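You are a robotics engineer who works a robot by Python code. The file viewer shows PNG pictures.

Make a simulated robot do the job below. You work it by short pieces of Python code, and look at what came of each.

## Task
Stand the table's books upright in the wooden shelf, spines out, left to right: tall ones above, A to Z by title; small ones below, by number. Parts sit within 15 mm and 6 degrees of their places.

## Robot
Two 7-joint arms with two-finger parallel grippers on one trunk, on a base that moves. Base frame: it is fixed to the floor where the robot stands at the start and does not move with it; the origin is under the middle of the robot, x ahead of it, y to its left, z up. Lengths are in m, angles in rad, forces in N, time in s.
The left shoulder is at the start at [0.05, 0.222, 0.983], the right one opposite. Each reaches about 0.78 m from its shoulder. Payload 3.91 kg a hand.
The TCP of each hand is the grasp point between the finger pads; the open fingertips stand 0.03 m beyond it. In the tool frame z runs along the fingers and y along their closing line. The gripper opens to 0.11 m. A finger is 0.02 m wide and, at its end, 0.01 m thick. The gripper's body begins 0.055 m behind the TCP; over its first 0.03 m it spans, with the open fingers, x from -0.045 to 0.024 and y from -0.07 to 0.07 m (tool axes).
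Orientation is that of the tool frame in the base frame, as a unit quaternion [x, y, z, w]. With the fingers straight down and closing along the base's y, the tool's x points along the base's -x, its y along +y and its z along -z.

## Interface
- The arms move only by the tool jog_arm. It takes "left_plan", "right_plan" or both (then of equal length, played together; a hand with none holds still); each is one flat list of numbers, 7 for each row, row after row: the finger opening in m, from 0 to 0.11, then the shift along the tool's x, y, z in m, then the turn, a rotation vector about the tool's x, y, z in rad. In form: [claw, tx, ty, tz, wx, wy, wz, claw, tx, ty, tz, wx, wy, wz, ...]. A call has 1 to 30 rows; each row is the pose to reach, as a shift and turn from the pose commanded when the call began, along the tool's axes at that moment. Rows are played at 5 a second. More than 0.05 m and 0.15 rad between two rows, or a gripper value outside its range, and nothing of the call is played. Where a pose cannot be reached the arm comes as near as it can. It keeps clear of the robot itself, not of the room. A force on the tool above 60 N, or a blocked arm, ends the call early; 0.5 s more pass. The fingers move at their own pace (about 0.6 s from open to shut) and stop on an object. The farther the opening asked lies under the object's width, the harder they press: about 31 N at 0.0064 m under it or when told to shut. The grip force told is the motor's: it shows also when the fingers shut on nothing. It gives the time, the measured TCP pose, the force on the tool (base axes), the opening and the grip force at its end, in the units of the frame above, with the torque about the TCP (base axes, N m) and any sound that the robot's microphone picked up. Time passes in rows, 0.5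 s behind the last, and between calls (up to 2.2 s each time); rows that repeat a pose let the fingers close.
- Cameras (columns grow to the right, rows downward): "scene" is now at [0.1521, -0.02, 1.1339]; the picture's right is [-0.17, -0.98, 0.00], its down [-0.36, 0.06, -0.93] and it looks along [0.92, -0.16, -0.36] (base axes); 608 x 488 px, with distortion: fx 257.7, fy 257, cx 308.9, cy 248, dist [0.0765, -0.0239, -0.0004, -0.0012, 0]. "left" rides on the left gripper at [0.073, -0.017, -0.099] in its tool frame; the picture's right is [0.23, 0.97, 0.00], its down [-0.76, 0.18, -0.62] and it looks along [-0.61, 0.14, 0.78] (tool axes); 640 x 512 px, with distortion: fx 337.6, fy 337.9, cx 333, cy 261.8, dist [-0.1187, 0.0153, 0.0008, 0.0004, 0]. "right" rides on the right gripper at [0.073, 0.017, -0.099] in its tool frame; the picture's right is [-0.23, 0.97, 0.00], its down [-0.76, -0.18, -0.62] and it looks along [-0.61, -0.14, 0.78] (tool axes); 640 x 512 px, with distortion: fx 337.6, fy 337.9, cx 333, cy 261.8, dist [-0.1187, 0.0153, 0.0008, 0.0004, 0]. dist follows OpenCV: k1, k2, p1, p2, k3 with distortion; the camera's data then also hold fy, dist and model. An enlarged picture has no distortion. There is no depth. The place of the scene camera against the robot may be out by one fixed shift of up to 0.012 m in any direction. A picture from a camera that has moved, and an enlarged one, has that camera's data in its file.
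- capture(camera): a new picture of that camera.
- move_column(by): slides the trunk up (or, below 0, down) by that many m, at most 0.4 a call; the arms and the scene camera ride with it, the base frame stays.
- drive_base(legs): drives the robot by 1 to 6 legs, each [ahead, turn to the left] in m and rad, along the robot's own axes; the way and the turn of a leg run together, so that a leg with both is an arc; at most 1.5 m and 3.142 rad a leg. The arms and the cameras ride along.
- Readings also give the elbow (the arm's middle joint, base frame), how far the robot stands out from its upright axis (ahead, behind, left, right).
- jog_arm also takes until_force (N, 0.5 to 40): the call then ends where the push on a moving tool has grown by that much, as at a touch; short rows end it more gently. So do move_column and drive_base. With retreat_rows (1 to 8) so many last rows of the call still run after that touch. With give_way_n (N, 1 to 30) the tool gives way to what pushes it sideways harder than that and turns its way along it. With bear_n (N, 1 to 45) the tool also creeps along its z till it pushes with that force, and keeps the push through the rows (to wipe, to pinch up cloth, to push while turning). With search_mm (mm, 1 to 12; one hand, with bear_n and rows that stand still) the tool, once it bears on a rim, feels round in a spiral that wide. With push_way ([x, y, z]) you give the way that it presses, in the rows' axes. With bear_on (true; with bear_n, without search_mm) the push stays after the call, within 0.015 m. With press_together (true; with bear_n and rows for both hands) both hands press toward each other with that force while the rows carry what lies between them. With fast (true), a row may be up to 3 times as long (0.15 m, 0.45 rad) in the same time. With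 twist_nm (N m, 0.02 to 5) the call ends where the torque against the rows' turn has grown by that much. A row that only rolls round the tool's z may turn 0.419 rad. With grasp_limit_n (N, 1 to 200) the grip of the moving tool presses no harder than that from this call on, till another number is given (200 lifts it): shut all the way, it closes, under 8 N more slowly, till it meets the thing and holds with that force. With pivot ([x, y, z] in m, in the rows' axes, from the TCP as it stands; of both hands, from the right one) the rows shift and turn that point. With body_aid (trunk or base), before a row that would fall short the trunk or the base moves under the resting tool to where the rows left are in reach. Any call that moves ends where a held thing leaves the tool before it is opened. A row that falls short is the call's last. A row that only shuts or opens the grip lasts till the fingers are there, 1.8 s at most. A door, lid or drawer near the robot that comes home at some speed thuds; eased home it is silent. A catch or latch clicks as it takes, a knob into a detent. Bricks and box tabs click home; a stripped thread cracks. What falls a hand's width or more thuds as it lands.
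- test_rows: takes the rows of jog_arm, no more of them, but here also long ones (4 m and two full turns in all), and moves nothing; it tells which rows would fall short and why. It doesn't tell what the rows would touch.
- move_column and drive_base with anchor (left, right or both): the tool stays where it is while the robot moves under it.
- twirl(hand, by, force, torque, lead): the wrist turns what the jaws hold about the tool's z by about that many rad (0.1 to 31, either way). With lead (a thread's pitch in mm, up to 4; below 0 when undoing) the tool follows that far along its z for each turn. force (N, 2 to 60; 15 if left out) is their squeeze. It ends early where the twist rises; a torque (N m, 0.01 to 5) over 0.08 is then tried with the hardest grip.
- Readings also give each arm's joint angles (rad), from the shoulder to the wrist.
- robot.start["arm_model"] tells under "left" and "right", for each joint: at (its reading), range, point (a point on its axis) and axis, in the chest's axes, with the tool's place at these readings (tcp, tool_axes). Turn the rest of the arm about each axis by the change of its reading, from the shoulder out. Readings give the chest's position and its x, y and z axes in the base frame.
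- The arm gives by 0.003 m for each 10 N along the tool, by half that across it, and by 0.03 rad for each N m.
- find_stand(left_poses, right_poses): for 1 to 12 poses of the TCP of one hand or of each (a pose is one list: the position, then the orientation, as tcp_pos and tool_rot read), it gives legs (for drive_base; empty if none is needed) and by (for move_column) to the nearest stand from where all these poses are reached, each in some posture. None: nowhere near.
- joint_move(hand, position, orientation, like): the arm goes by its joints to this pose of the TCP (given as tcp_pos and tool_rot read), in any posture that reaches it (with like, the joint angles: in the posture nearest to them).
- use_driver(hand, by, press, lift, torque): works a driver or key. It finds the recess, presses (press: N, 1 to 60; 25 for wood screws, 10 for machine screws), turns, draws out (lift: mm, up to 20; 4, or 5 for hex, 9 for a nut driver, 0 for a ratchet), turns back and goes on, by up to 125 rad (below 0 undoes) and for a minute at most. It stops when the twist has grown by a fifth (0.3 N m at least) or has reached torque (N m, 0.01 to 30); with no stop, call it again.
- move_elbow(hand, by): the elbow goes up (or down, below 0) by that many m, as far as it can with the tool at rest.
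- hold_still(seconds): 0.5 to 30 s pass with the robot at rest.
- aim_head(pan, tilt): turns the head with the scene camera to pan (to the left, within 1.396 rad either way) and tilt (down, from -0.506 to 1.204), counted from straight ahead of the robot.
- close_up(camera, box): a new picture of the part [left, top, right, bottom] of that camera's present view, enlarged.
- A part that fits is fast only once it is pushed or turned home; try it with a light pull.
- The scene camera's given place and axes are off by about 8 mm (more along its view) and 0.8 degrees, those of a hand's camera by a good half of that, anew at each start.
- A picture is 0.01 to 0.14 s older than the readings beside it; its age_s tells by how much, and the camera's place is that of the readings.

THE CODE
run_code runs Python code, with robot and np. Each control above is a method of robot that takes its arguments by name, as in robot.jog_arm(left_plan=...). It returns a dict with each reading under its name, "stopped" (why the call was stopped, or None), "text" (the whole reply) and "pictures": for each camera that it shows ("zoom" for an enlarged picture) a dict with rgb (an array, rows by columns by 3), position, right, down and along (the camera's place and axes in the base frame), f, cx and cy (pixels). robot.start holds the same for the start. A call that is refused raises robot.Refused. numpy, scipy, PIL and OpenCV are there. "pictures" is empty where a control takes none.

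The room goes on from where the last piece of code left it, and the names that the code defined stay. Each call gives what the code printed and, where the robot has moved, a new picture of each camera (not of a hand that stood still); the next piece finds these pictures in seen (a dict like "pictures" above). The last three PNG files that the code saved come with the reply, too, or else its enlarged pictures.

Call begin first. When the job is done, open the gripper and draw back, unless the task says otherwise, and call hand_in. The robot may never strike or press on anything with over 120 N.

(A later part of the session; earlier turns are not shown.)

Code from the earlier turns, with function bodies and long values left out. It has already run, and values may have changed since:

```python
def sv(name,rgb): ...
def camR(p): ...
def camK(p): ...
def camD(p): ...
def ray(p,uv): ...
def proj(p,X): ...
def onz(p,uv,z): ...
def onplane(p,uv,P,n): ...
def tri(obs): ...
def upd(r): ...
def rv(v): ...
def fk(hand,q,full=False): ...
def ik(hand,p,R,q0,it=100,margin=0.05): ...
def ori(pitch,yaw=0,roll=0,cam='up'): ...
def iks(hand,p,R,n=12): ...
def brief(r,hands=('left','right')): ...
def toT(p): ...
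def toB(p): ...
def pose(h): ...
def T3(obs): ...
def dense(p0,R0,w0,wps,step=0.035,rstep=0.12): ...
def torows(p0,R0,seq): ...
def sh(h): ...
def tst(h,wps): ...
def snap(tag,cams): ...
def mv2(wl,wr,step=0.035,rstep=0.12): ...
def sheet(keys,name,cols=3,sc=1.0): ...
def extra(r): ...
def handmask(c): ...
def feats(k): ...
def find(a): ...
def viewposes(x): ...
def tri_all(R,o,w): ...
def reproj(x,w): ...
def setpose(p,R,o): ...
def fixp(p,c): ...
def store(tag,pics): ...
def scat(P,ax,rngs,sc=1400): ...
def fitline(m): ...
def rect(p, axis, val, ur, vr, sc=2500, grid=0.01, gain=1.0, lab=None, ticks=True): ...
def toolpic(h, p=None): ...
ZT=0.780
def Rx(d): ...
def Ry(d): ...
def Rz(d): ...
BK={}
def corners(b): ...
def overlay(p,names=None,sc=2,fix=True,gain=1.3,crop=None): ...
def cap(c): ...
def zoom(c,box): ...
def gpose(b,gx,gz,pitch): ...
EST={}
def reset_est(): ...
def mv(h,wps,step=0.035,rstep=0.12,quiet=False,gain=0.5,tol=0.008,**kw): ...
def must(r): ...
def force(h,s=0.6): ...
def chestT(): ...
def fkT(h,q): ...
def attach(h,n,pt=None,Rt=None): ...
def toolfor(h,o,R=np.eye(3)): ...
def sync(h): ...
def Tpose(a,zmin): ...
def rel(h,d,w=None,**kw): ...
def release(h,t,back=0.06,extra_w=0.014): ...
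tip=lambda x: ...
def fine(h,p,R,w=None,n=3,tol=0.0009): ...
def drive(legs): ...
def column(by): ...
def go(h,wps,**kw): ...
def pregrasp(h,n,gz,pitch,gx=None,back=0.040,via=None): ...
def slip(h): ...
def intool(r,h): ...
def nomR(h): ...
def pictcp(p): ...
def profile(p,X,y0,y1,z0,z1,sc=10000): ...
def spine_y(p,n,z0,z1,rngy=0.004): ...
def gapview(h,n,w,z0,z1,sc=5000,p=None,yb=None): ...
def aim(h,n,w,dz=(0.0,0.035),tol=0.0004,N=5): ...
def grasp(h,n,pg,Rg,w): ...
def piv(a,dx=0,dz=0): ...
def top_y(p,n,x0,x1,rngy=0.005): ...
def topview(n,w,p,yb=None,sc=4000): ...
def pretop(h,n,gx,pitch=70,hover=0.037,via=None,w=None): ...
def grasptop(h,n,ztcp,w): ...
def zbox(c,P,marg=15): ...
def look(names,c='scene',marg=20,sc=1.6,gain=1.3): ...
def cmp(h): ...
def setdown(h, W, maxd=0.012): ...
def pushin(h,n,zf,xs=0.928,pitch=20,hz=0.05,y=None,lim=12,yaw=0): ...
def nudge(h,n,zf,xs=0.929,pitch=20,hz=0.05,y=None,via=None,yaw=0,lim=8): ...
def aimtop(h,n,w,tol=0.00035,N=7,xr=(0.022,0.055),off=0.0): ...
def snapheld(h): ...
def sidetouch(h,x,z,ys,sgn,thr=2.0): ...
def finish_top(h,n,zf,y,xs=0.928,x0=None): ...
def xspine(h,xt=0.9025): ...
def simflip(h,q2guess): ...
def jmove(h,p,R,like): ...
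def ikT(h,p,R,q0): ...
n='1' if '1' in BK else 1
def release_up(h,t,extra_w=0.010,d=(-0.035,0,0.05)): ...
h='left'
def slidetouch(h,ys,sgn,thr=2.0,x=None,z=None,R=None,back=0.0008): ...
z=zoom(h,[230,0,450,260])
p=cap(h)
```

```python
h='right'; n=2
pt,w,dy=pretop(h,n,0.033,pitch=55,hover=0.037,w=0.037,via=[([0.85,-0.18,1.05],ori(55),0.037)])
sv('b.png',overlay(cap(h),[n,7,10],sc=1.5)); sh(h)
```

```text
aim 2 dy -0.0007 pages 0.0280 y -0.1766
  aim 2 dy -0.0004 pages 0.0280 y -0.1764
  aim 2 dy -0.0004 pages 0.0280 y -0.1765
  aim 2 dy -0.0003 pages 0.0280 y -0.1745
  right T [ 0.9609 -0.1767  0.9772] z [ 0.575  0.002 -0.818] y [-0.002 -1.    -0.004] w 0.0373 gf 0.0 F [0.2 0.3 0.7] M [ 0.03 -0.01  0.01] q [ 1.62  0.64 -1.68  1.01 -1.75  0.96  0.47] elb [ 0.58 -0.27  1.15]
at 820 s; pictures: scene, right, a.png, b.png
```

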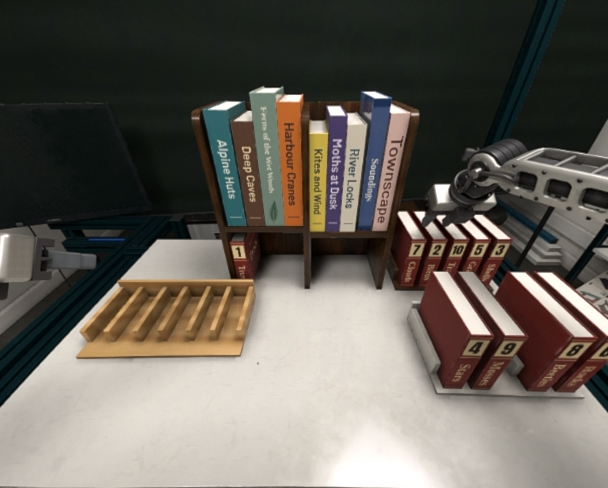

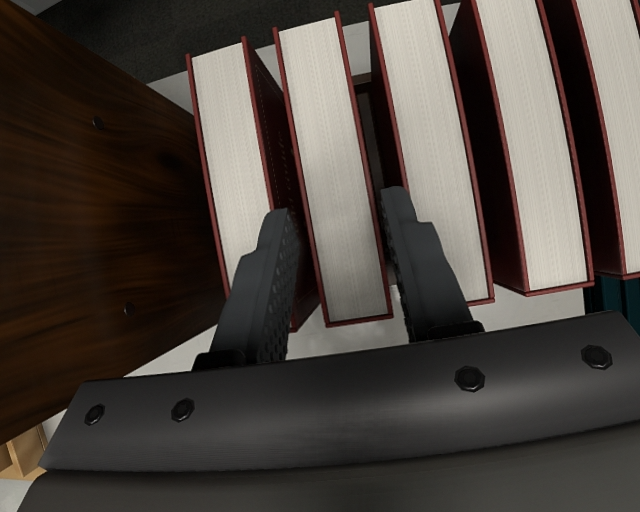

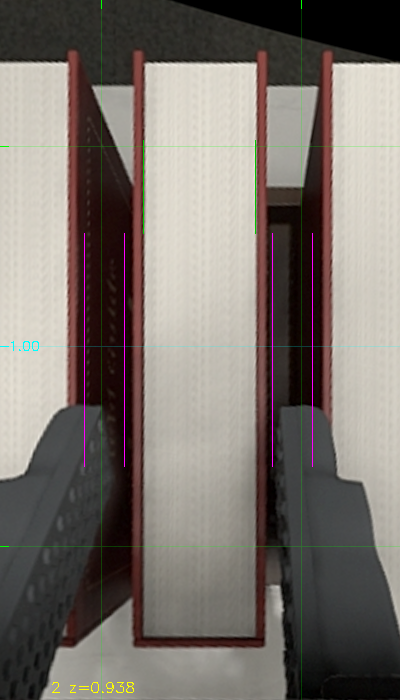

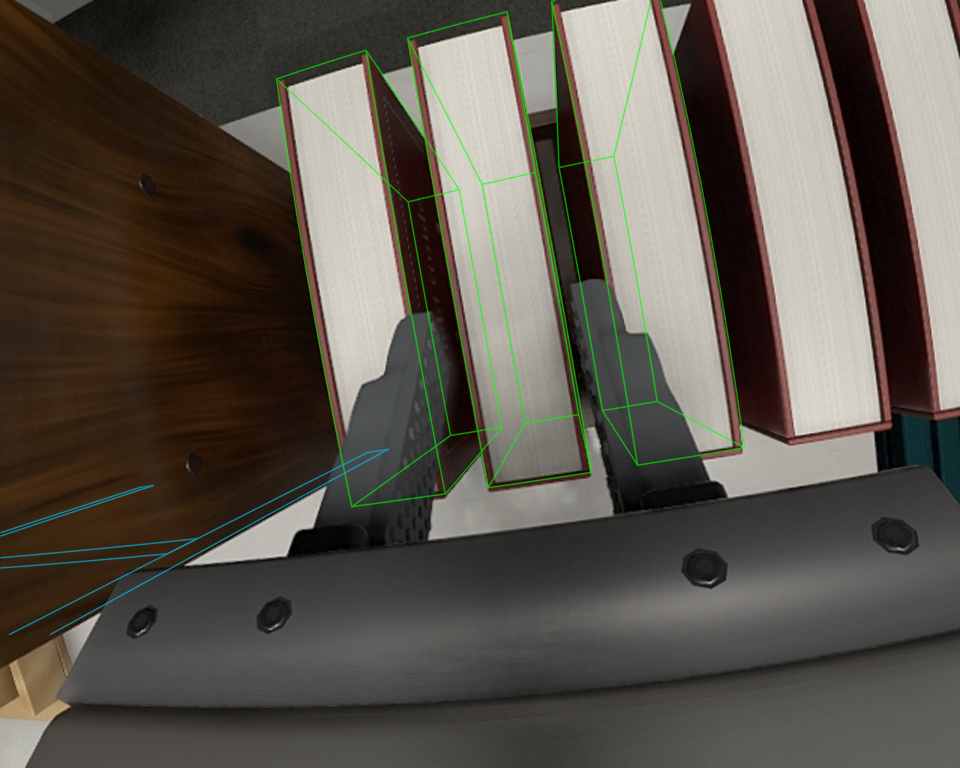

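```python
def lift_carry(h,n,yt,xs=0.76):
    o=BK[n]['o'].copy(); x0,y0=o[0],o[1]
    must(rel(h,[0,0,0.02],step=0.005,quiet=True)); F,M=force(h,1.0)
    if F[2]>-3.0 or F[2]<-7: raise RuntimeError('odd weight')
    go(h,[toolfor(h,[x0,y0,0.86])],step=0.012,quiet=True)
    wp=[toolfor(h,[x0-(0.03 if x0>0.8 else 0),y0,0.965])]
    if x0>0.8: wp.append(toolfor(h,[0.73,y0,0.965]))
    wp+=[toolfor(h,[0.72,-0.04,0.965])]
    if yt>0.05: wp+=[toolfor(h,[0.74,min(0.10,yt),0.86]),toolfor(h,[0.755,min(yt,0.225),0.81])]
    else: wp+=[toolfor(h,[0.74,yt,0.93]),toolfor(h,[0.755,yt,0.81])]
    go(h,wp,step=0.025,quiet=True)
    fine(h,*toolfor(h,[xs,yt,0.788])); sh(h); sync(h)
grasptop(h,n,0.947,w); snapheld(h)
lift_carry(h,n,0.236)
sv('a.png',overlay(cap(h),[n,1],sc=1.5)); sv('b.png',look([n,1],marg=40))
```

```text
right T [ 0.96   -0.1756  0.9481] z [ 0.575  0.002 -0.818] y [-0.002 -1.    -0.004] w 0.0332 gf 30.9 F [1.2 0.7 2.1] M [ 0.   -0.01  0.  ] q [ 1.57  0.63 -1.69  1.   -1.77  0.91  0.48] elb [ 0.58 -0.26  1.13]
  mean F [ 0.5  -0.26 -4.7 ] M [0.016 0.183 0.01 ] w 0.0333
  right T [0.794  0.2363 0.9466] z [ 0.575 -0.003 -0.818] y [-0.002 -1.     0.002] w 0.0333 gf 31.1 F [ 0.8 -1.  -4.7] M [-0.01  0.16  0.02] q [ 1.65 -0.15 -1.79  1.26 -2.05  1.32  1.54] elb [ 0.62 -0.04  1.15]
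  book 2 [0.7608 0.236  0.7881] rpy [-0.12 -0.08 -0.09]
at 834 s; pictures: scene, right, a.png, b.png
```

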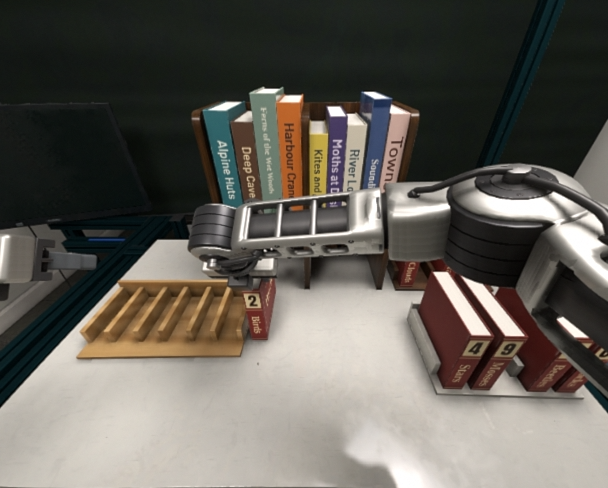

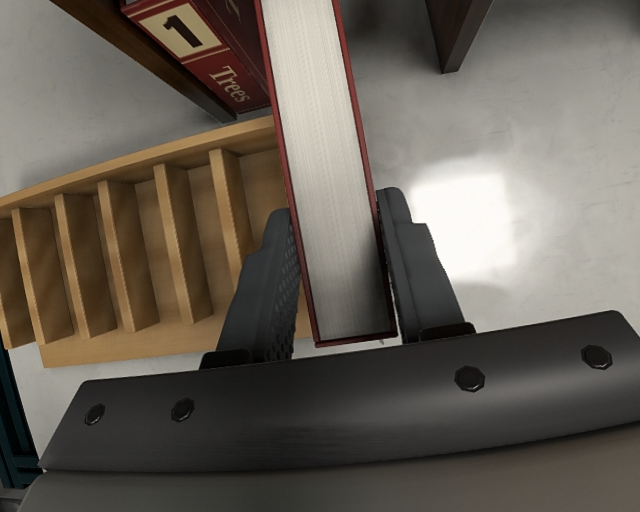

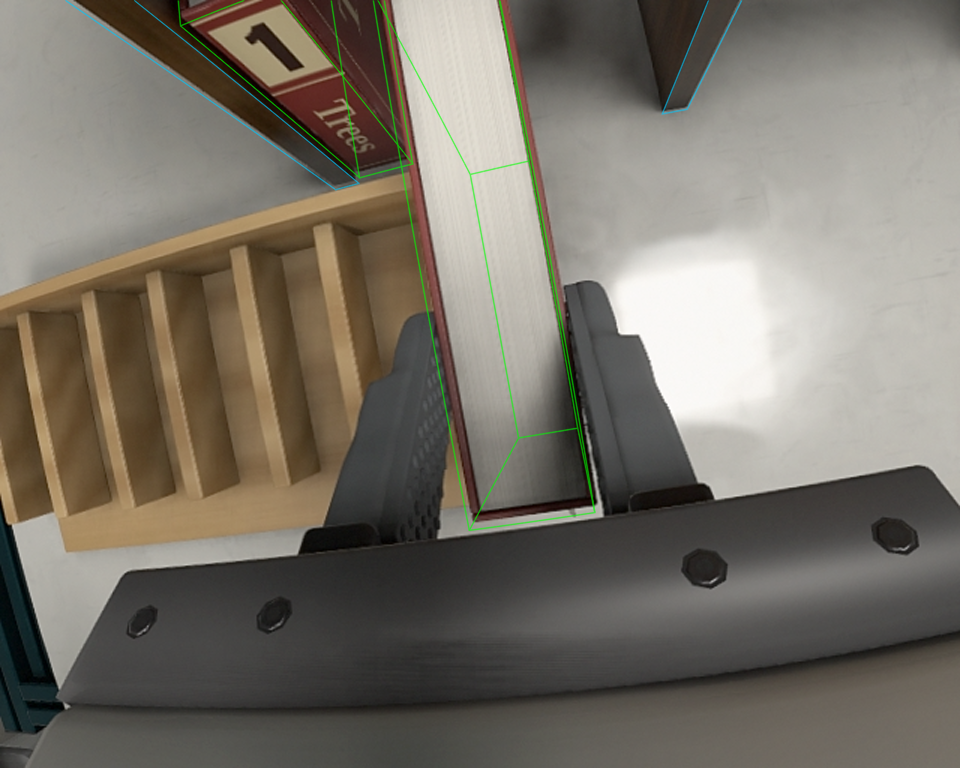

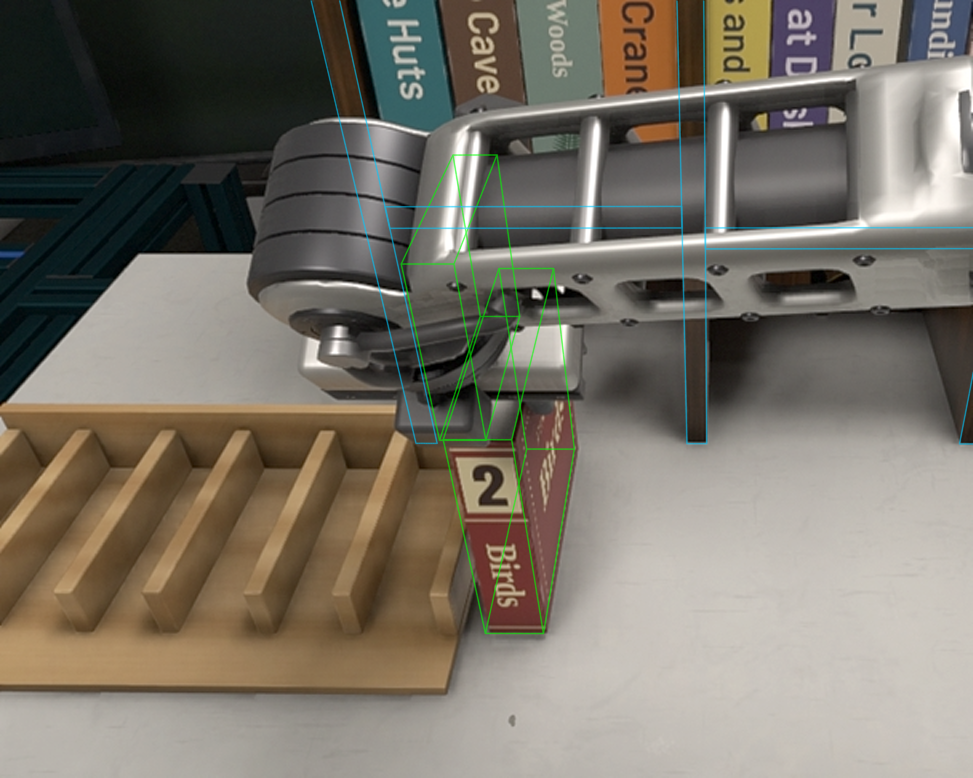

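```python
r=mv(h,[toolfor(h,[0.845,0.238,0.787])],step=0.006,until_force=4,gain=0.3); must(r)
fine(h,*toolfor(h,[0.845,0.238,0.786]),n=2)
setdown(h,4.5)
release_up(h,0.033)
go(h,[([0.76,0.15,1.04],ori(55),0.037),([0.72,-0.15,1.08],ori(55),0.037)],quiet=True)
h='left'; w=0.045
go(h,[([0.74,0.30,0.98],ori(30),w),([0.79,0.238,0.895],ori(25),w)],quiet=True); fine(h,np.array([0.805,0.238,0.882]),ori(25),w); sh(h)
p2,yb,dy=aim(h,n,w,dz=(-0.01,0.03),tol=0.0007)
p=cap(h); sv('a.png',overlay(p,[n,1],sc=1.5))
sv('b.png',rect(p,'z',0.929,(0.35,0.20),(0.96,0.82),sc=4000,gain=1.3,lab='top'))
```

```text
right T [0.8765 0.2365 0.944 ] z [ 0.576  0.    -0.817] y [-0.004 -1.    -0.003] w 0.0333 gf 31.3 F [-0.3  0.1 -5. ] M [ 0.02  0.2  -0.02] q [ 1.58 -0.28 -1.76  0.76 -1.99  1.16  1.2 ] elb [0.6  0.   1.13]
  mean F [ 1.04 -0.3  -3.9 ] M [-0.031  0.2   -0.01 ] w 0.0333
  note: stopped in row 9 (right hand): the force on the tool changed by as much as was asked; the commanded pose now lies on the row's line, as far along as the tool got
  !! stopped stopped in row 9 (right hand): the force on the tool changed by as much as was asked; the commanded pose now lies on the row's line, as far along as the tool got err 0.007 0.007
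  mean F [-1.32  0.21 -3.4 ] M [ 0.031  0.135 -0.01 ] w 0.0333
  mean F [ 0.02 -0.73 -0.2 ] M [ 0.008  0.107 -0.01 ] w 0.0333
  book 2 [0.8442 0.2364 0.7805] rpy [-0.11  0.07 -0.19]
  book 2 [0.8442 0.2364 0.7805] rpy [-0.11  0.07 -0.19]
  left T [0.8053 0.2379 0.8815] z [ 0.906  0.001 -0.423] y [ 0.    -1.    -0.001] w 0.0443 gf 0.1 F [-0.1  1.  -0.1] M [ 0.01 -0.03  0.  ] q [ 1.08  0.65 -1.59  1.92 -0.07 -1.26 -1.54] elb [0.54 0.51 1.02]
  aim 2 dy -0.0023 t 0.0326 y 0.2352
  aim 2 dy -0.0001 t 0.0326 y 0.2351
at 853 s; pictures: scene, right, left, a.png, b.png
```

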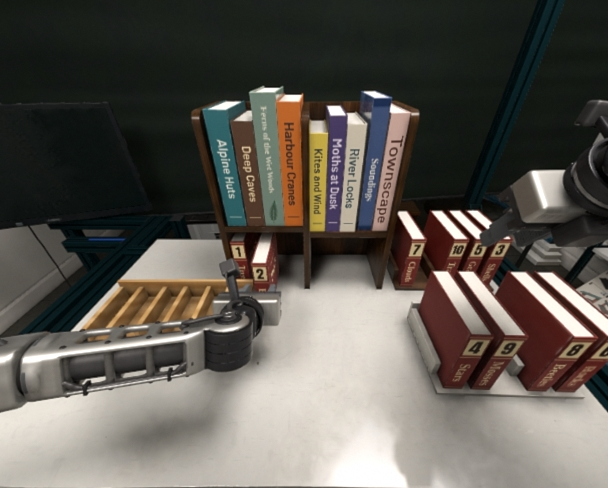

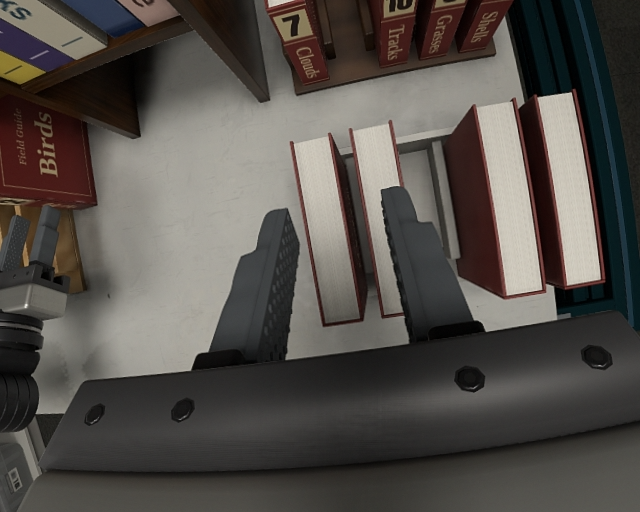

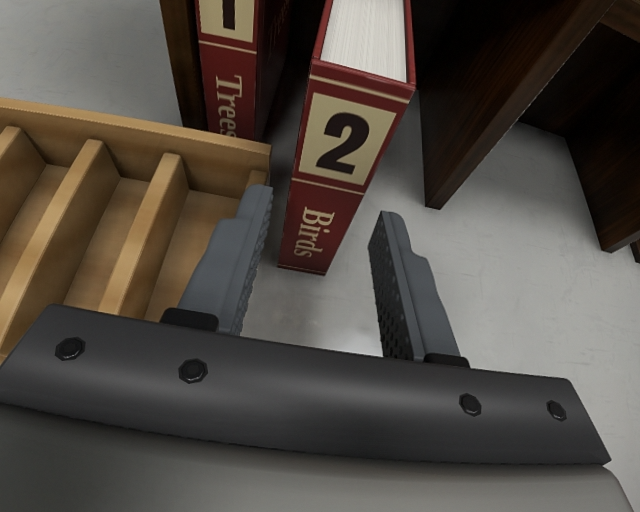

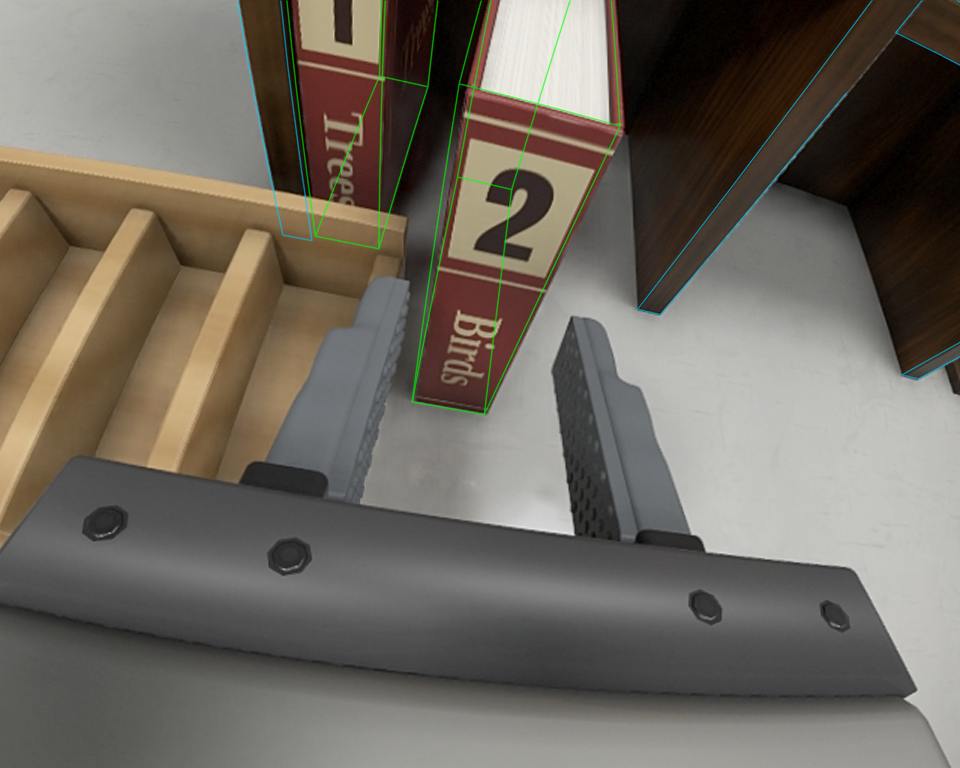

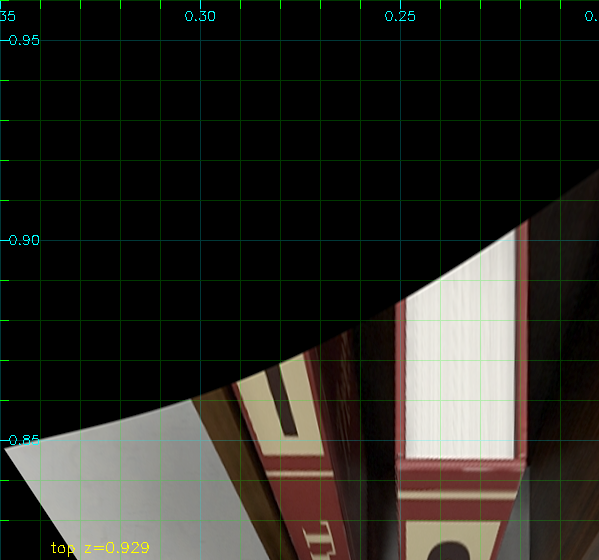

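```python
BK[n]['o'][0]=0.8440
grasp(h,n,np.array([0.8315,0.238,0.882]),ori(25),w); snapheld(h)
p,R=EST[h]; pz=p[2]+0.0006
r=mv(h,[([0.890,p[1],pz],R)],step=0.004,until_force=7,gain=0.3); must(r); force(h,1.0); sync(h)
r=mv(h,[([0.890,0.262,pz],ori(25))],step=0.003,until_force=4,gain=0.3); must(r); force(h,1.0); sync(h)
p=cap(h); sv('a.png',overlay(p,[n,1],sc=1.5,gain=1.6)); sv('b.png',rect(p,'z',0.929,(0.35,0.22),(1.0,0.88),sc=5000,gain=1.6,lab='top'))
```

```text
left T [0.8317 0.2354 0.8829] z [ 0.906  0.002 -0.423] y [ 0.002 -1.    -0.002] w 0.0335 gf 30.3 F [0.3 0.3 0.2] M [ 0.01  0.01 -0.01] q [ 1.1   0.61 -1.57  1.82 -0.03 -1.2  -1.56] elb [0.55 0.5  1.02]
  left T [0.8898 0.2351 0.8823] z [ 0.906  0.003 -0.423] y [ 0.003 -1.    -0.001] w 0.0335 gf 30.7 F [-2.8 -0.6  0.8] M [0.01 0.35 0.01] q [ 1.14  0.52 -1.55  1.57  0.03 -1.04 -1.61] elb [0.57 0.48 1.03]
  mean F [0.58 0.5  0.2 ] M [-0.037 -0.284 -0.08 ] w 0.0335
  book 2 [0.9025 0.2353 0.7801] rpy [0.05 0.01 0.03]
  note: stopped in row 4 (left hand): the force on the tool changed by as much as was asked; the commanded pose now lies on the row's line, as far along as the tool got
  !! stopped stopped in row 4 (left hand): the force on the tool changed by as much as was asked; the commanded pose now lies on the row's line, as far along as the tool got err 0.0205 0.004
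  left T [0.8893 0.2415 0.8817] z [ 0.906  0.003 -0.423] y [ 0.003 -1.    -0.001] w 0.0335 gf 31.1 F [ 0.6  0.9 -1.2] M [ 0.03 -0.18  0.15] q [ 1.14  0.54 -1.54  1.57  0.03 -1.03 -1.61] elb [0.57 0.48 1.02]
Traceback (most recent call last):
  File "code113", line 5, in <module>
    r=mv(h,[([0.890,0.262,pz],ori(25))],step=0.003,until_force=4,gain=0.3); must(r); force(h,1.0); sync(h)
                                                                            ~~~~^^^
  File "code20", line 22, in must
    if not r['ok']: raise RuntimeError('move fell short')
                    ^^^^^^^^^^^^^^^^^^^^^^^^^^^^^^^^^^^^^
RuntimeError: move fell short
at 862 s; pictures: scene, left
```

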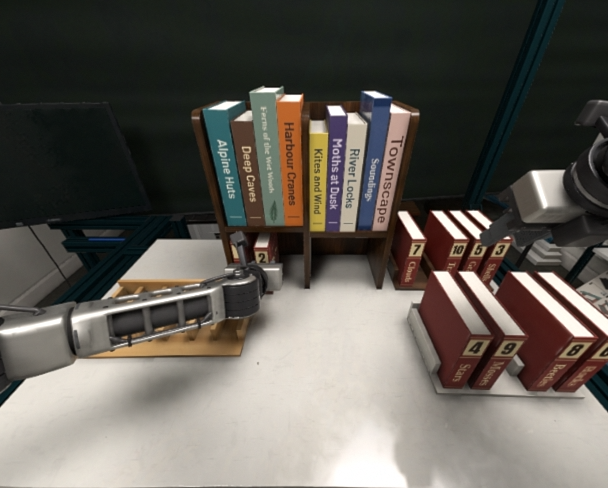

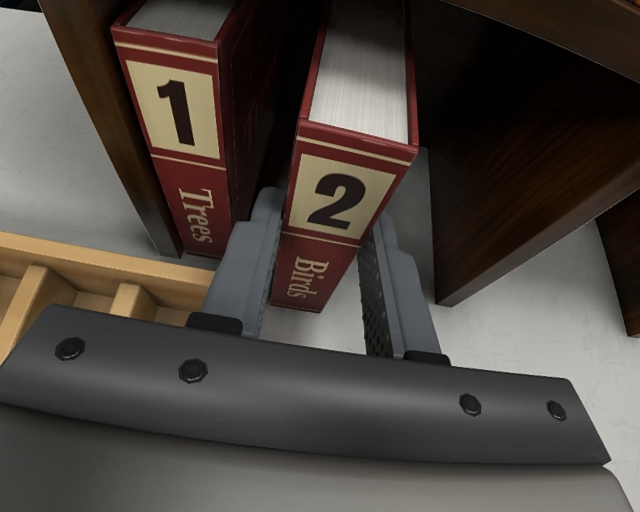

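```python
pz=0.8838
must(mv(h,[([0.890,0.2415,pz],ori(25))],gain=0.3)); force(h,1.0)
r=mv(h,[([0.890,0.262,pz],ori(25))],step=0.003,until_force=4,gain=0.3); must(r); force(h,1.0); sync(h)
p=cap(h); sv('a.png',overlay(p,[n,1],sc=1.5,gain=1.6)); sv('b.png',rect(p,'z',0.929,(0.35,0.22),(1.0,0.88),sc=5000,gain=1.6,lab='top'))
```

```text
left T [0.8911 0.2408 0.883 ] z [ 0.905  0.001 -0.425] y [ 0.    -1.    -0.001] w 0.0335 gf 31.0 F [-0.7  0.7 -3.4] M [-0.    0.1   0.04] q [ 1.15  0.54 -1.54  1.57  0.03 -1.03 -1.61] elb [0.57 0.48 1.03]
  mean F [ 0.82  0.05 -3.  ] M [0.047 0.183 0.02 ] w 0.0335
  left T [0.8912 0.2625 0.8832] z [ 0.903 -0.006 -0.43 ] y [-0.005 -1.     0.002] w 0.0335 gf 31.3 F [-0.7  0.1 -3.9] M [ 0.    0.33 -0.04] q [ 1.15  0.6  -1.54  1.6   0.05 -0.99 -1.62] elb [0.55 0.49 1.03]
  mean F [-0.56  0.45 -3.8 ] M [0.021 0.3   0.01 ] w 0.0335
  book 2 [0.9029 0.2619 0.781 ] rpy [-0.07  0.51 -0.14]
at 866 s; pictures: scene, left, a.png, b.png
```

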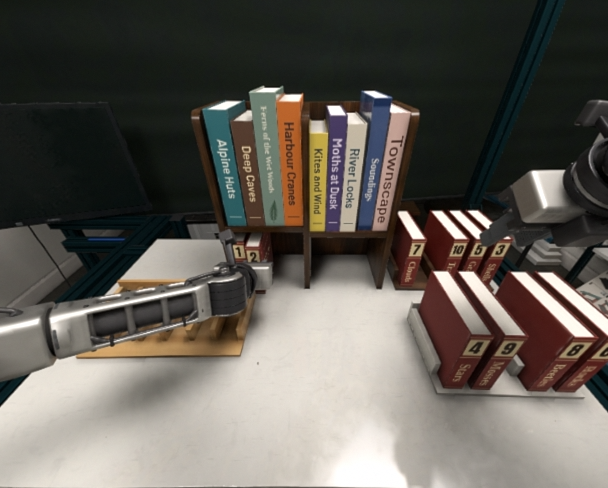

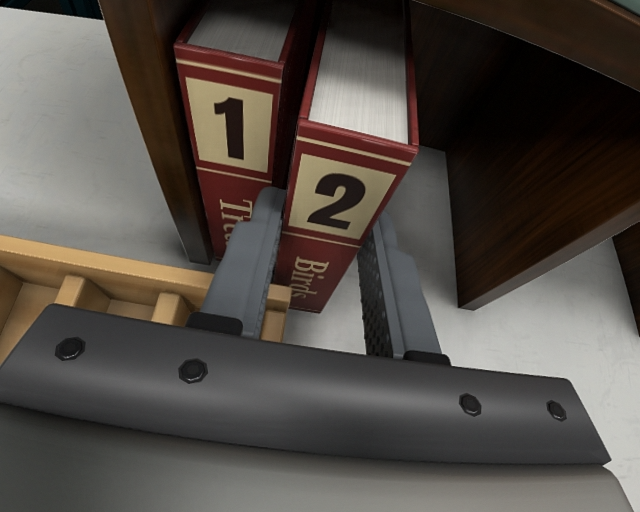

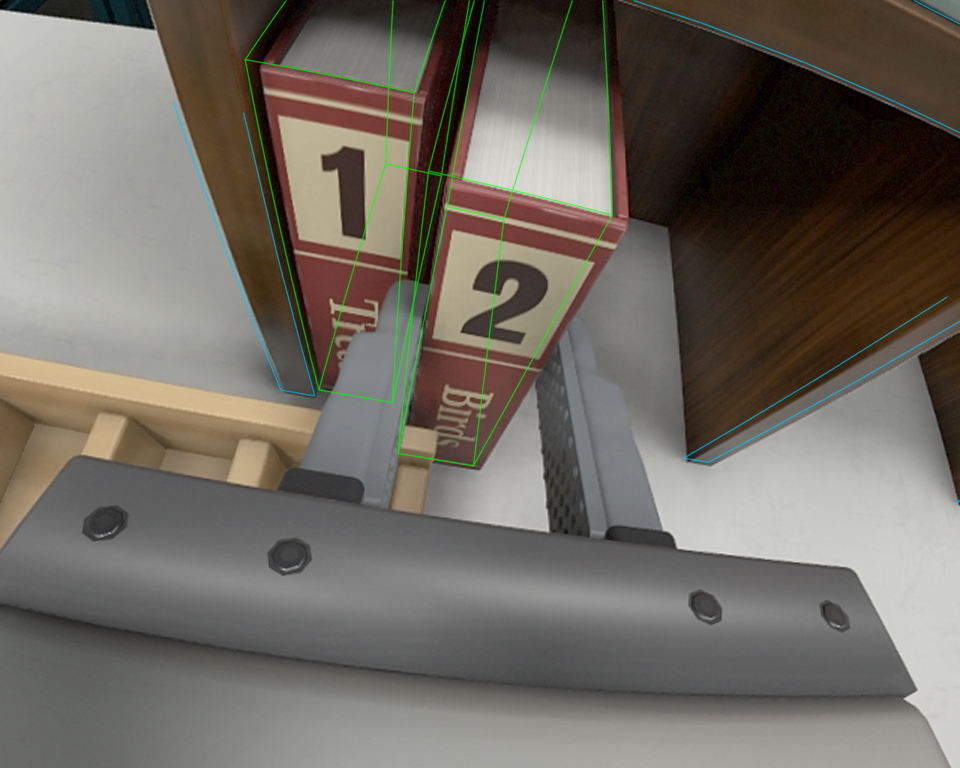

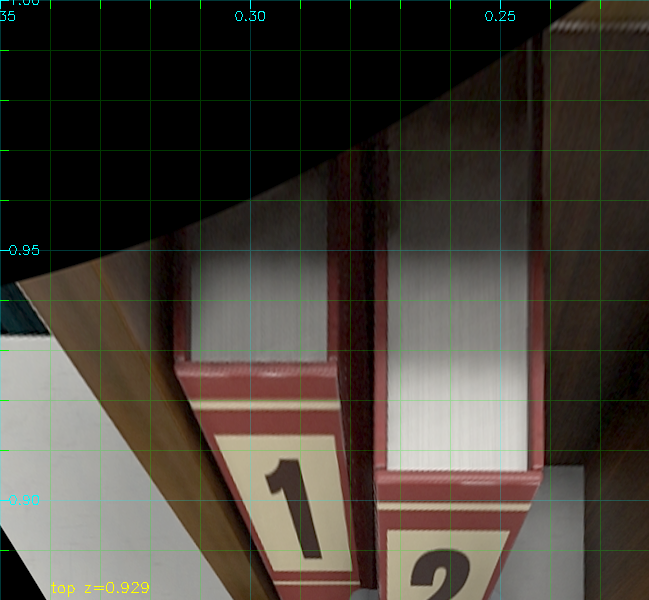

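```python
y=slidetouch(h,[0.265,0.267,0.2682,0.2694,0.2706],+1,x=0.8895,z=0.8835,R=ori(25),back=0.0005); sync(h)
p=cap(h); sv('b.png',rect(p,'z',0.929,(0.35,0.22),(1.0,0.88),sc=5000,gain=1.6,lab='top'))
```

```text
mean F [ 0.02 -0.73 -4.  ] M [0.008 0.275 0.02 ] w 0.0335
  mean F [-0.23 -0.6  -3.6 ] M [0.017 0.278 0.04 ] w 0.0335
  mean F [-0.37  0.51 -4.  ] M [-0.022  0.203 -0.04 ] w 0.0335
   y cmd 0.2650 meas 0.2632 dFy 1.17 dM [-0.03 -0.07 -0.07]
  mean F [ 0.29  0.09 -2.1 ] M [ 0.006  0.18  -0.1  ] w 0.0335
   y cmd 0.2670 meas 0.2656 dFy 0.75 dM [-0.01 -0.1  -0.13]
  mean F [-1.02 -0.43 -4.5 ] M [-0.023  0.339 -0.04 ] w 0.0335
   y cmd 0.2682 meas 0.2680 dFy 0.24 dM [-0.04  0.06 -0.07]
  mean F [-0.26 -0.19 -3.4 ] M [ 0.017  0.278 -0.03 ] w 0.0335
   y cmd 0.2694 meas 0.2682 dFy 0.48 dM [ 0.    0.   -0.06]
  mean F [-0.96 -0.62 -3.6 ] M [ 0.026  0.249 -0.16 ] w 0.0335
   y cmd 0.2706 meas 0.2702 dFy 0.05 dM [ 0.01 -0.03 -0.19]
  book 2 [0.9021 0.2699 0.7802] rpy [-0.13  0.08 -0.36]
at 876 s; pictures: scene, left, b.png
```

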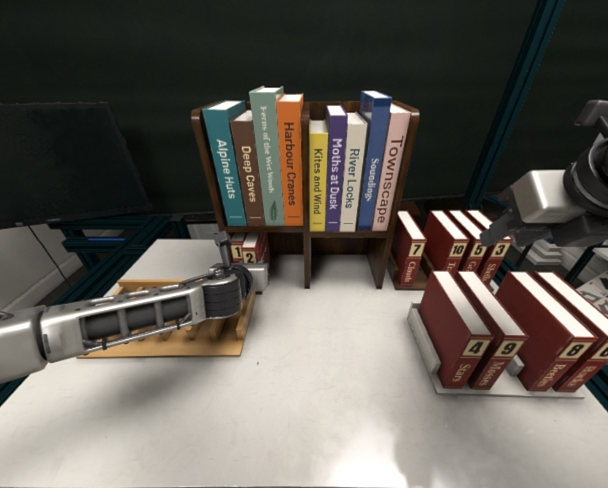

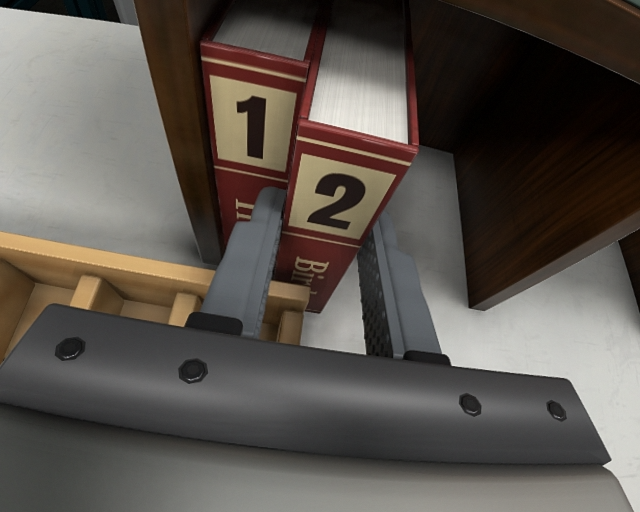

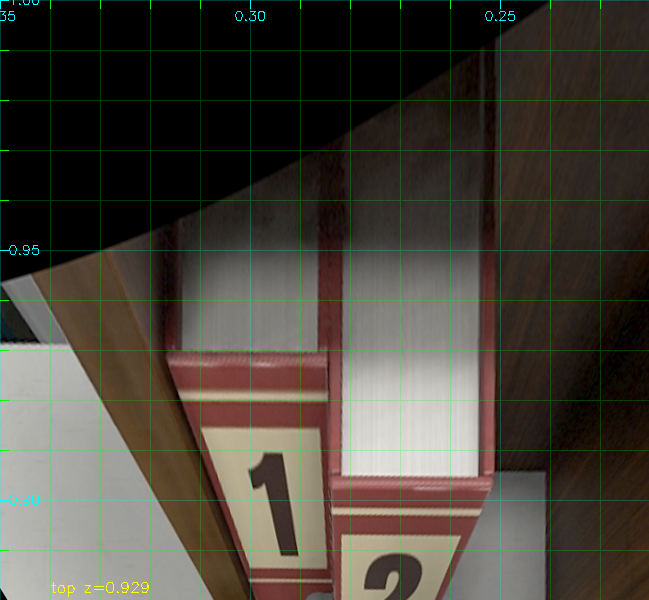

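```python
must(rel(h,[0,-0.0003,-0.001],gain=0,quiet=True)); force(h)
release(h,0.033,back=0.035,extra_w=0.010)
BK[n].update(o=np.array([0.904,0.2685,ZT]),R=np.eye(3))
pushin(h,n,ZT,xs=0.9285,pitch=25,hz=0.098,y=0.2685,lim=6)
p=cap(h); sv('a.png',overlay(p,[n,1],sc=1.5,gain=1.6)); sv('b.png',rect(p,'z',0.929,(0.35,0.22),(1.0,0.88),sc=5000,gain=1.6,lab='top'))
go(h,[([0.74,0.32,0.98],ori(30),0.045),([0.70,0.47,1.05],ori(40),0.045)],quiet=True)
h='right'; n=3
pt,w,dy=pretop(h,n,0.033,pitch=55,hover=0.037,w=0.037,via=[([0.85,-0.30,1.05],ori(55),0.037)]); sh(h)
sv('c.png',topview(n,w,cap(h)))
```

```text
mean F [ 0.78 -0.49 -1.2 ] M [ 0.048  0.047 -0.05 ] w 0.0335
  book 2 [0.9026 0.2698 0.7798] rpy [-0.06 -0.17 -0.2 ]
  left T [0.8526 0.2692 0.883 ] z [ 0.911 -0.006 -0.413] y [-0.003 -1.     0.007] w 0.0432 gf 0.0 F [ 0.1 -0.1 -0.3] M [-0.01 -0.    0.  ] q [ 1.1   0.68 -1.54  1.76 -0.03 -1.07 -1.57] elb [0.54 0.51 1.03]
  left T [0.8973 0.2687 0.883 ] z [ 0.908  0.008 -0.419] y [ 0.008 -1.    -0.002] w 0.0044 gf 0.0 F [ 0.1 -0.5 -1.2] M [ 0.01 -0.03 -0.03] q [ 1.14  0.6  -1.53  1.56  0.03 -0.97 -1.62] elb [0.56 0.49 1.03]
  spine now [0.9276 0.2685 0.78  ]
  aim 3 dy -0.0001 pages 0.0280 y -0.3184
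  right T [ 0.9596 -0.3173  0.9753] z [ 0.573  0.003 -0.82 ] y [ 0.002 -1.    -0.003] w 0.0373 gf 0.1 F [-0.1 -0.1  0. ] M [ 0.01  0.01 -0.03] q [ 1.56  0.7  -1.56  0.64 -1.53  0.96 -0.08] elb [ 0.56 -0.28  1.13]
at 889 s; pictures: scene, right, left, b.png, a.png, c.png
```

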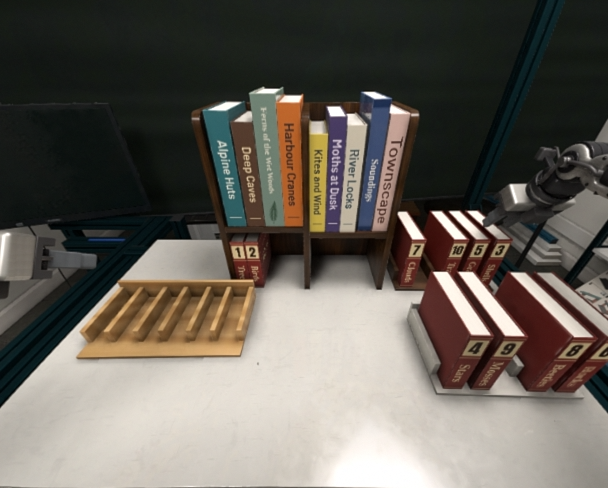

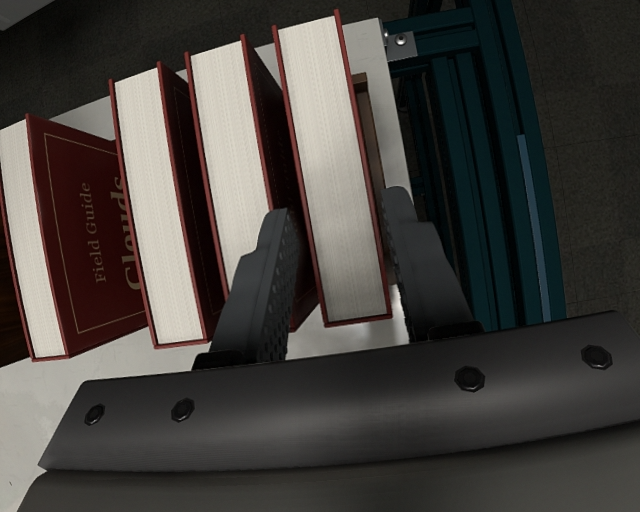

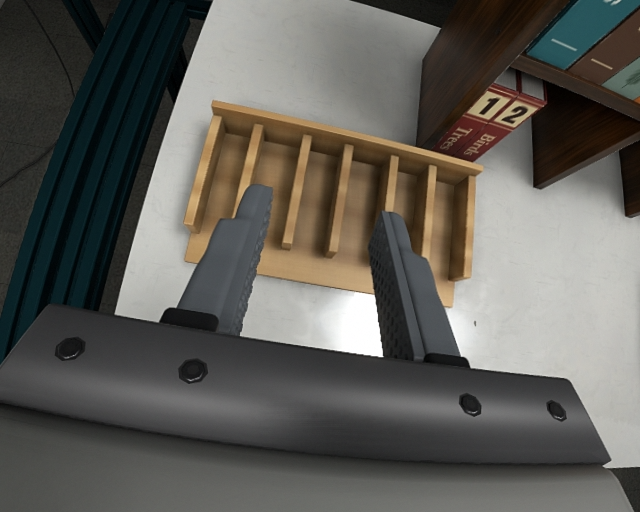

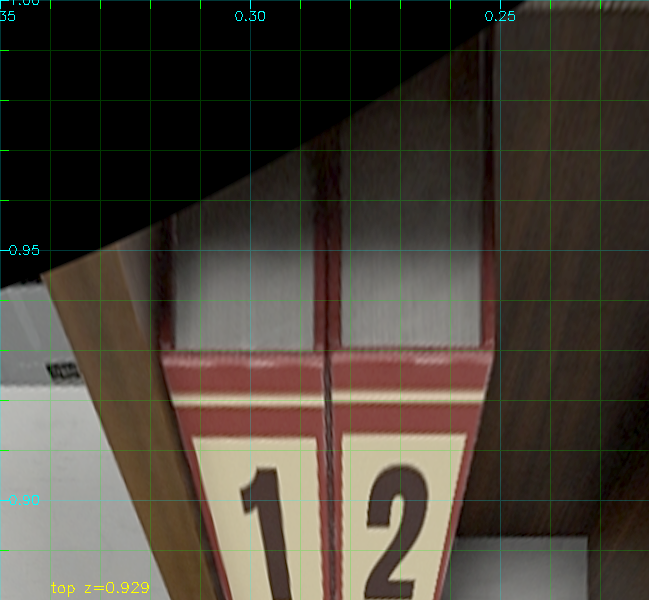

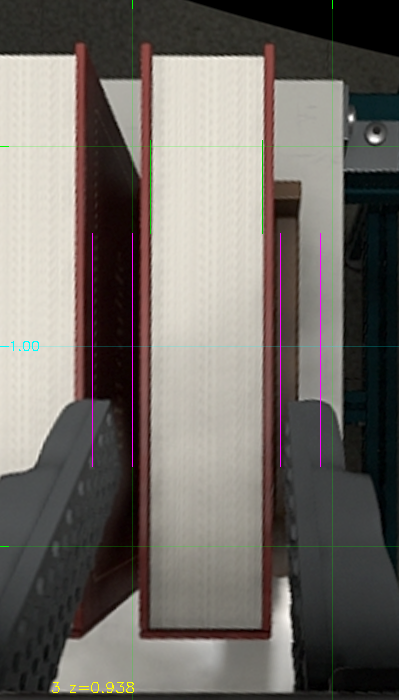

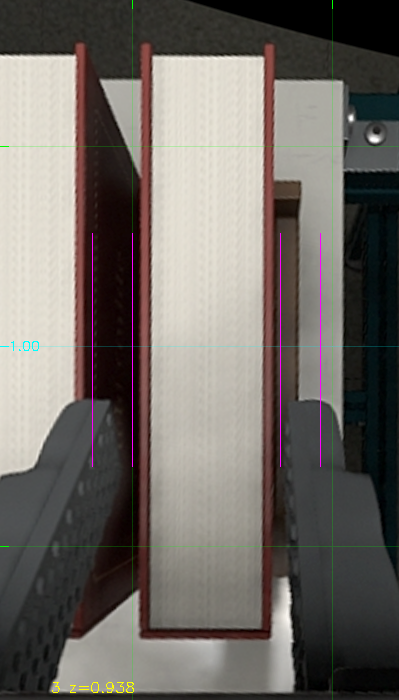

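```python
def lift_carry(h,n,yt,xs=0.76,zb=0.788):
    o=BK[n]['o'].copy(); x0,y0=o[0],o[1]
    must(rel(h,[0,0,0.02],step=0.005,quiet=True)); F,M=force(h,1.0)
    if F[2]>-3.0 or F[2]<-7: raise RuntimeError('odd weight')
    go(h,[toolfor(h,[x0,y0,0.86])],step=0.012,quiet=True)
    wp=[toolfor(h,[x0-(0.075 if x0>0.8 else 0),y0,0.965])]
    if x0>0.8: wp.append(toolfor(h,[0.73,y0,0.965]))
    wp+=[toolfor(h,[0.72,-0.04,0.965])]
    if yt>0.05: wp+=[toolfor(h,[0.74,min(0.10,yt),0.86]),toolfor(h,[0.755,min(yt,0.225),0.81])]
    else: wp+=[toolfor(h,[0.74,yt,0.93]),toolfor(h,[0.755,yt,0.81])]
    go(h,wp,step=0.025,quiet=True)
    fine(h,*toolfor(h,[xs,yt,zb])); sh(h); sync(h)
t=tst(h,[([0.96,-0.317,0.947],ori(55)),([0.96,-0.317,1.018],ori(55)),([0.885,-0.317,1.123],ori(55)),([0.763,-0.317,1.123],ori(55))]); print(t)
if 'every row' in t:
    grasptop(h,n,0.947,w); snapheld(h)
    lift_carry(h,n,0.229)
    sv('a.png',overlay(cap(h),[n,1,2],sc=1.5)); sv('b.png',look([n,1,2],marg=40))
```

```text
every row is in reach
  right T [ 0.9613 -0.3178  0.948 ] z [ 0.573  0.002 -0.82 ] y [-0.002 -1.    -0.004] w 0.0334 gf 30.5 F [-0.7 -0.3  0.1] M [ 0.05 -0.   -0.01] q [ 1.51  0.69 -1.56  0.62 -1.52  0.91 -0.09] elb [ 0.56 -0.28  1.12]
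  mean F [ 0.04  0.22 -3.4 ] M [0.001 0.231 0.   ] w 0.0334
  right T [0.7941 0.2289 0.9455] z [ 0.574  0.004 -0.819] y [-0.003 -1.    -0.007] w 0.0334 gf 30.3 F [-0.6  0.3 -5.2] M [-0.    0.17 -0.02] q [ 1.65 -0.12 -1.77  1.29 -2.06  1.32  1.54] elb [ 0.62 -0.05  1.15]
  book 3 [0.7607 0.2301 0.787 ] rpy [ 0.38 -0.09 -0.17]
at 905 s; pictures: scene, right, a.png, b.png
```

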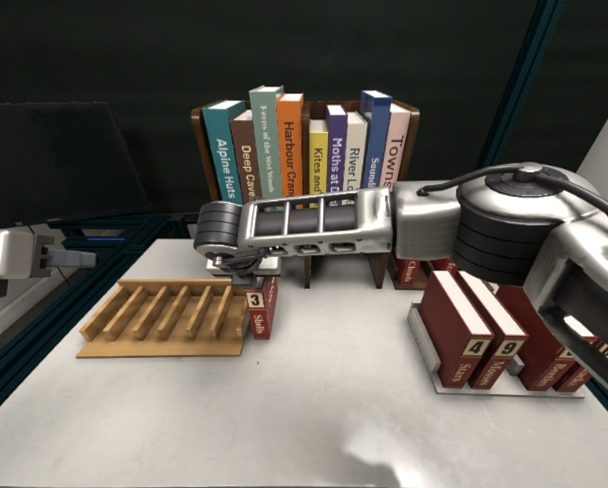

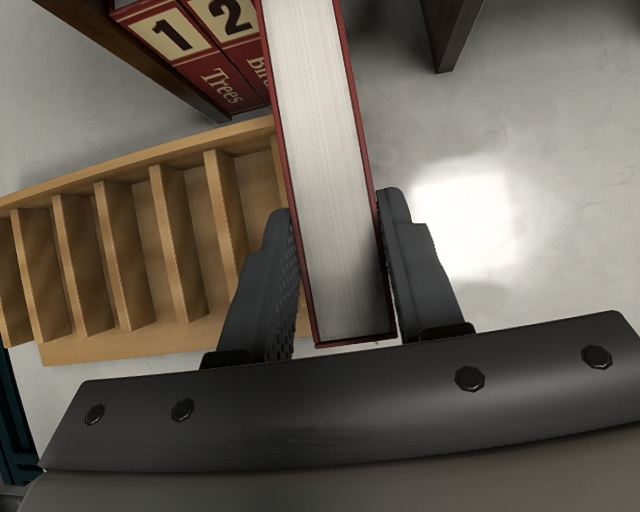

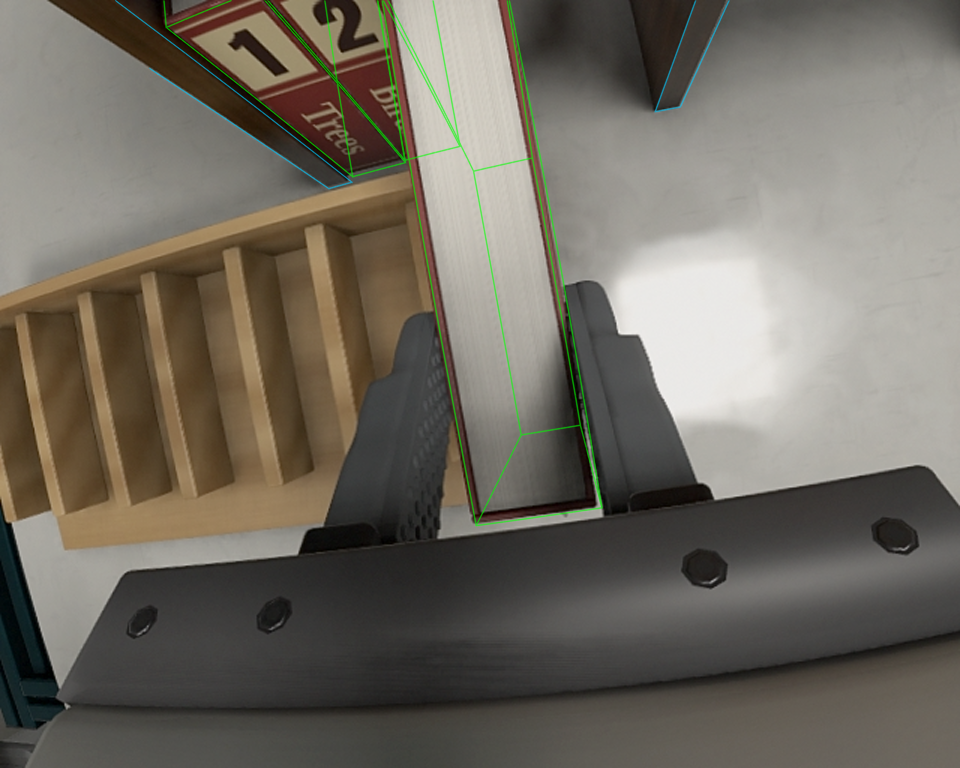

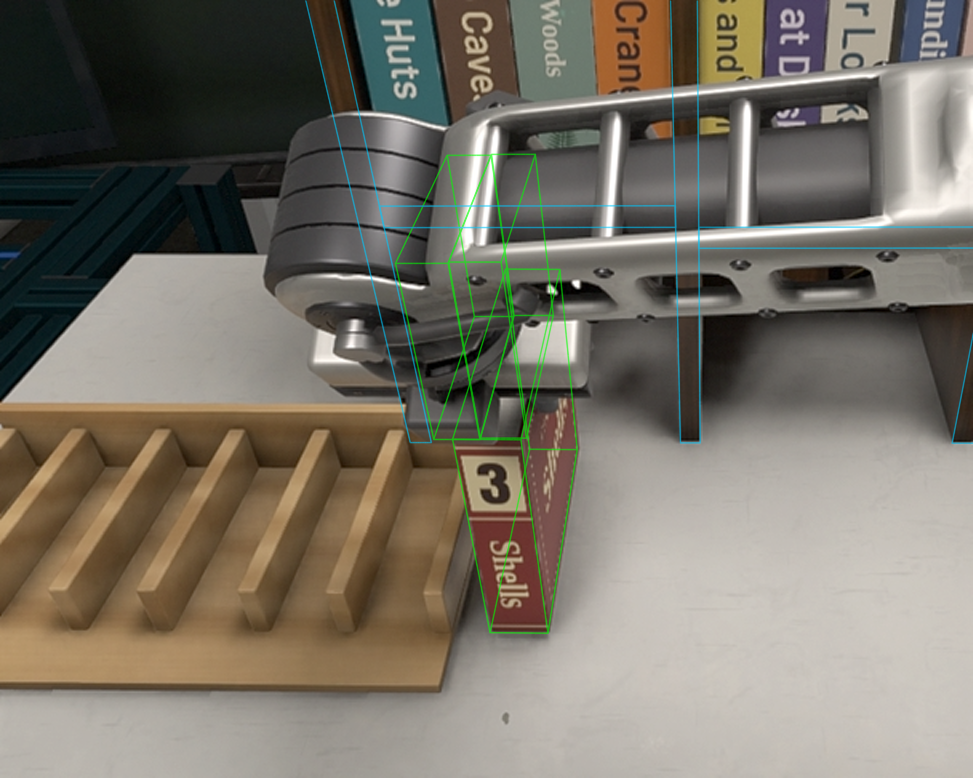

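```python
r=mv(h,[toolfor(h,[0.848,0.229,0.787])],step=0.005,until_force=3.5,gain=0.3); must(r)
fine(h,*toolfor(h,[0.848,0.230,0.785]),n=2)
y=sidetouch(h,0.848,0.785,[0.232,0.2335,0.235,0.2365,0.238],+1,thr=1.6); print(y)
setdown(h,4.5)
p=cap(h); sv('a.png',rect(p,'z',0.929,(0.33,0.13),(0.98,0.82),sc=4000,gain=1.5,lab='top'))
```

```text
right T [0.881  0.2302 0.9437] z [ 0.574 -0.005 -0.819] y [-0.004 -1.     0.004] w 0.0334 gf 31.0 F [ 0.1  0.6 -3.9] M [ 0.01  0.18 -0.02] q [ 1.58 -0.27 -1.75  0.75 -2.    1.17  1.17] elb [ 0.61 -0.01  1.13]
  mean F [ 0.32 -0.01 -4.6 ] M [ 0.013  0.193 -0.02 ] w 0.0334
  mean F [-0.31  0.32 -4.5 ] M [0.003 0.158 0.01 ] w 0.0334
  mean F [ 0.54 -0.04 -4.2 ] M [0.028 0.177 0.   ] w 0.0334
   y cmd 0.2320 dFy -0.20 dM [0.02 0.   0.  ]
  mean F [-0.85  0.05 -4.5 ] M [-0.003  0.177  0.02 ] w 0.0334
   y cmd 0.2335 dFy -0.11 dM [-0.01  0.    0.02]
  mean F [ 0.54 -0.04 -3.8 ] M [-0.003  0.177  0.03 ] w 0.0334
   y cmd 0.2350 dFy -0.20 dM [-0.01  0.    0.03]
  mean F [ 0.26 -1.17 -5.  ] M [-0.     0.168 -0.12 ] w 0.0334
   y cmd 0.2365 dFy -1.33 dM [-0.01 -0.01 -0.12]
  mean F [-0.76 -1.6  -4.  ] M [-0.121  0.119 -0.19 ] w 0.0334
   y cmd 0.2380 dFy -1.76 dM [-0.13 -0.06 -0.18]
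0.237
  mean F [ 0.25 -0.45 -5.  ] M [-0.047  0.184 -0.16 ] w 0.0334
  note: stopped in row 7 (right hand): the force on the tool changed by as much as was asked; the commanded pose now lies on the row's line, as far along as the tool got
  !! stopped stopped in row 7 (right hand): the force on the tool changed by as much as was asked; the commanded pose now lies on the row's line, as far along as the tool got err 0.0074 0.005
  mean F [ 0.43 -0.7  -4.2 ] M [ 0.022  0.164 -0.11 ] w 0.0334
  mean F [-0.08 -0.76 -0.2 ] M [-0.     0.168 -0.12 ] w 0.0334
  book 3 [0.8479 0.2369 0.7803] rpy [ 0.21  0.03 -0.09]
at 924 s; pictures: scene, right, a.png
```

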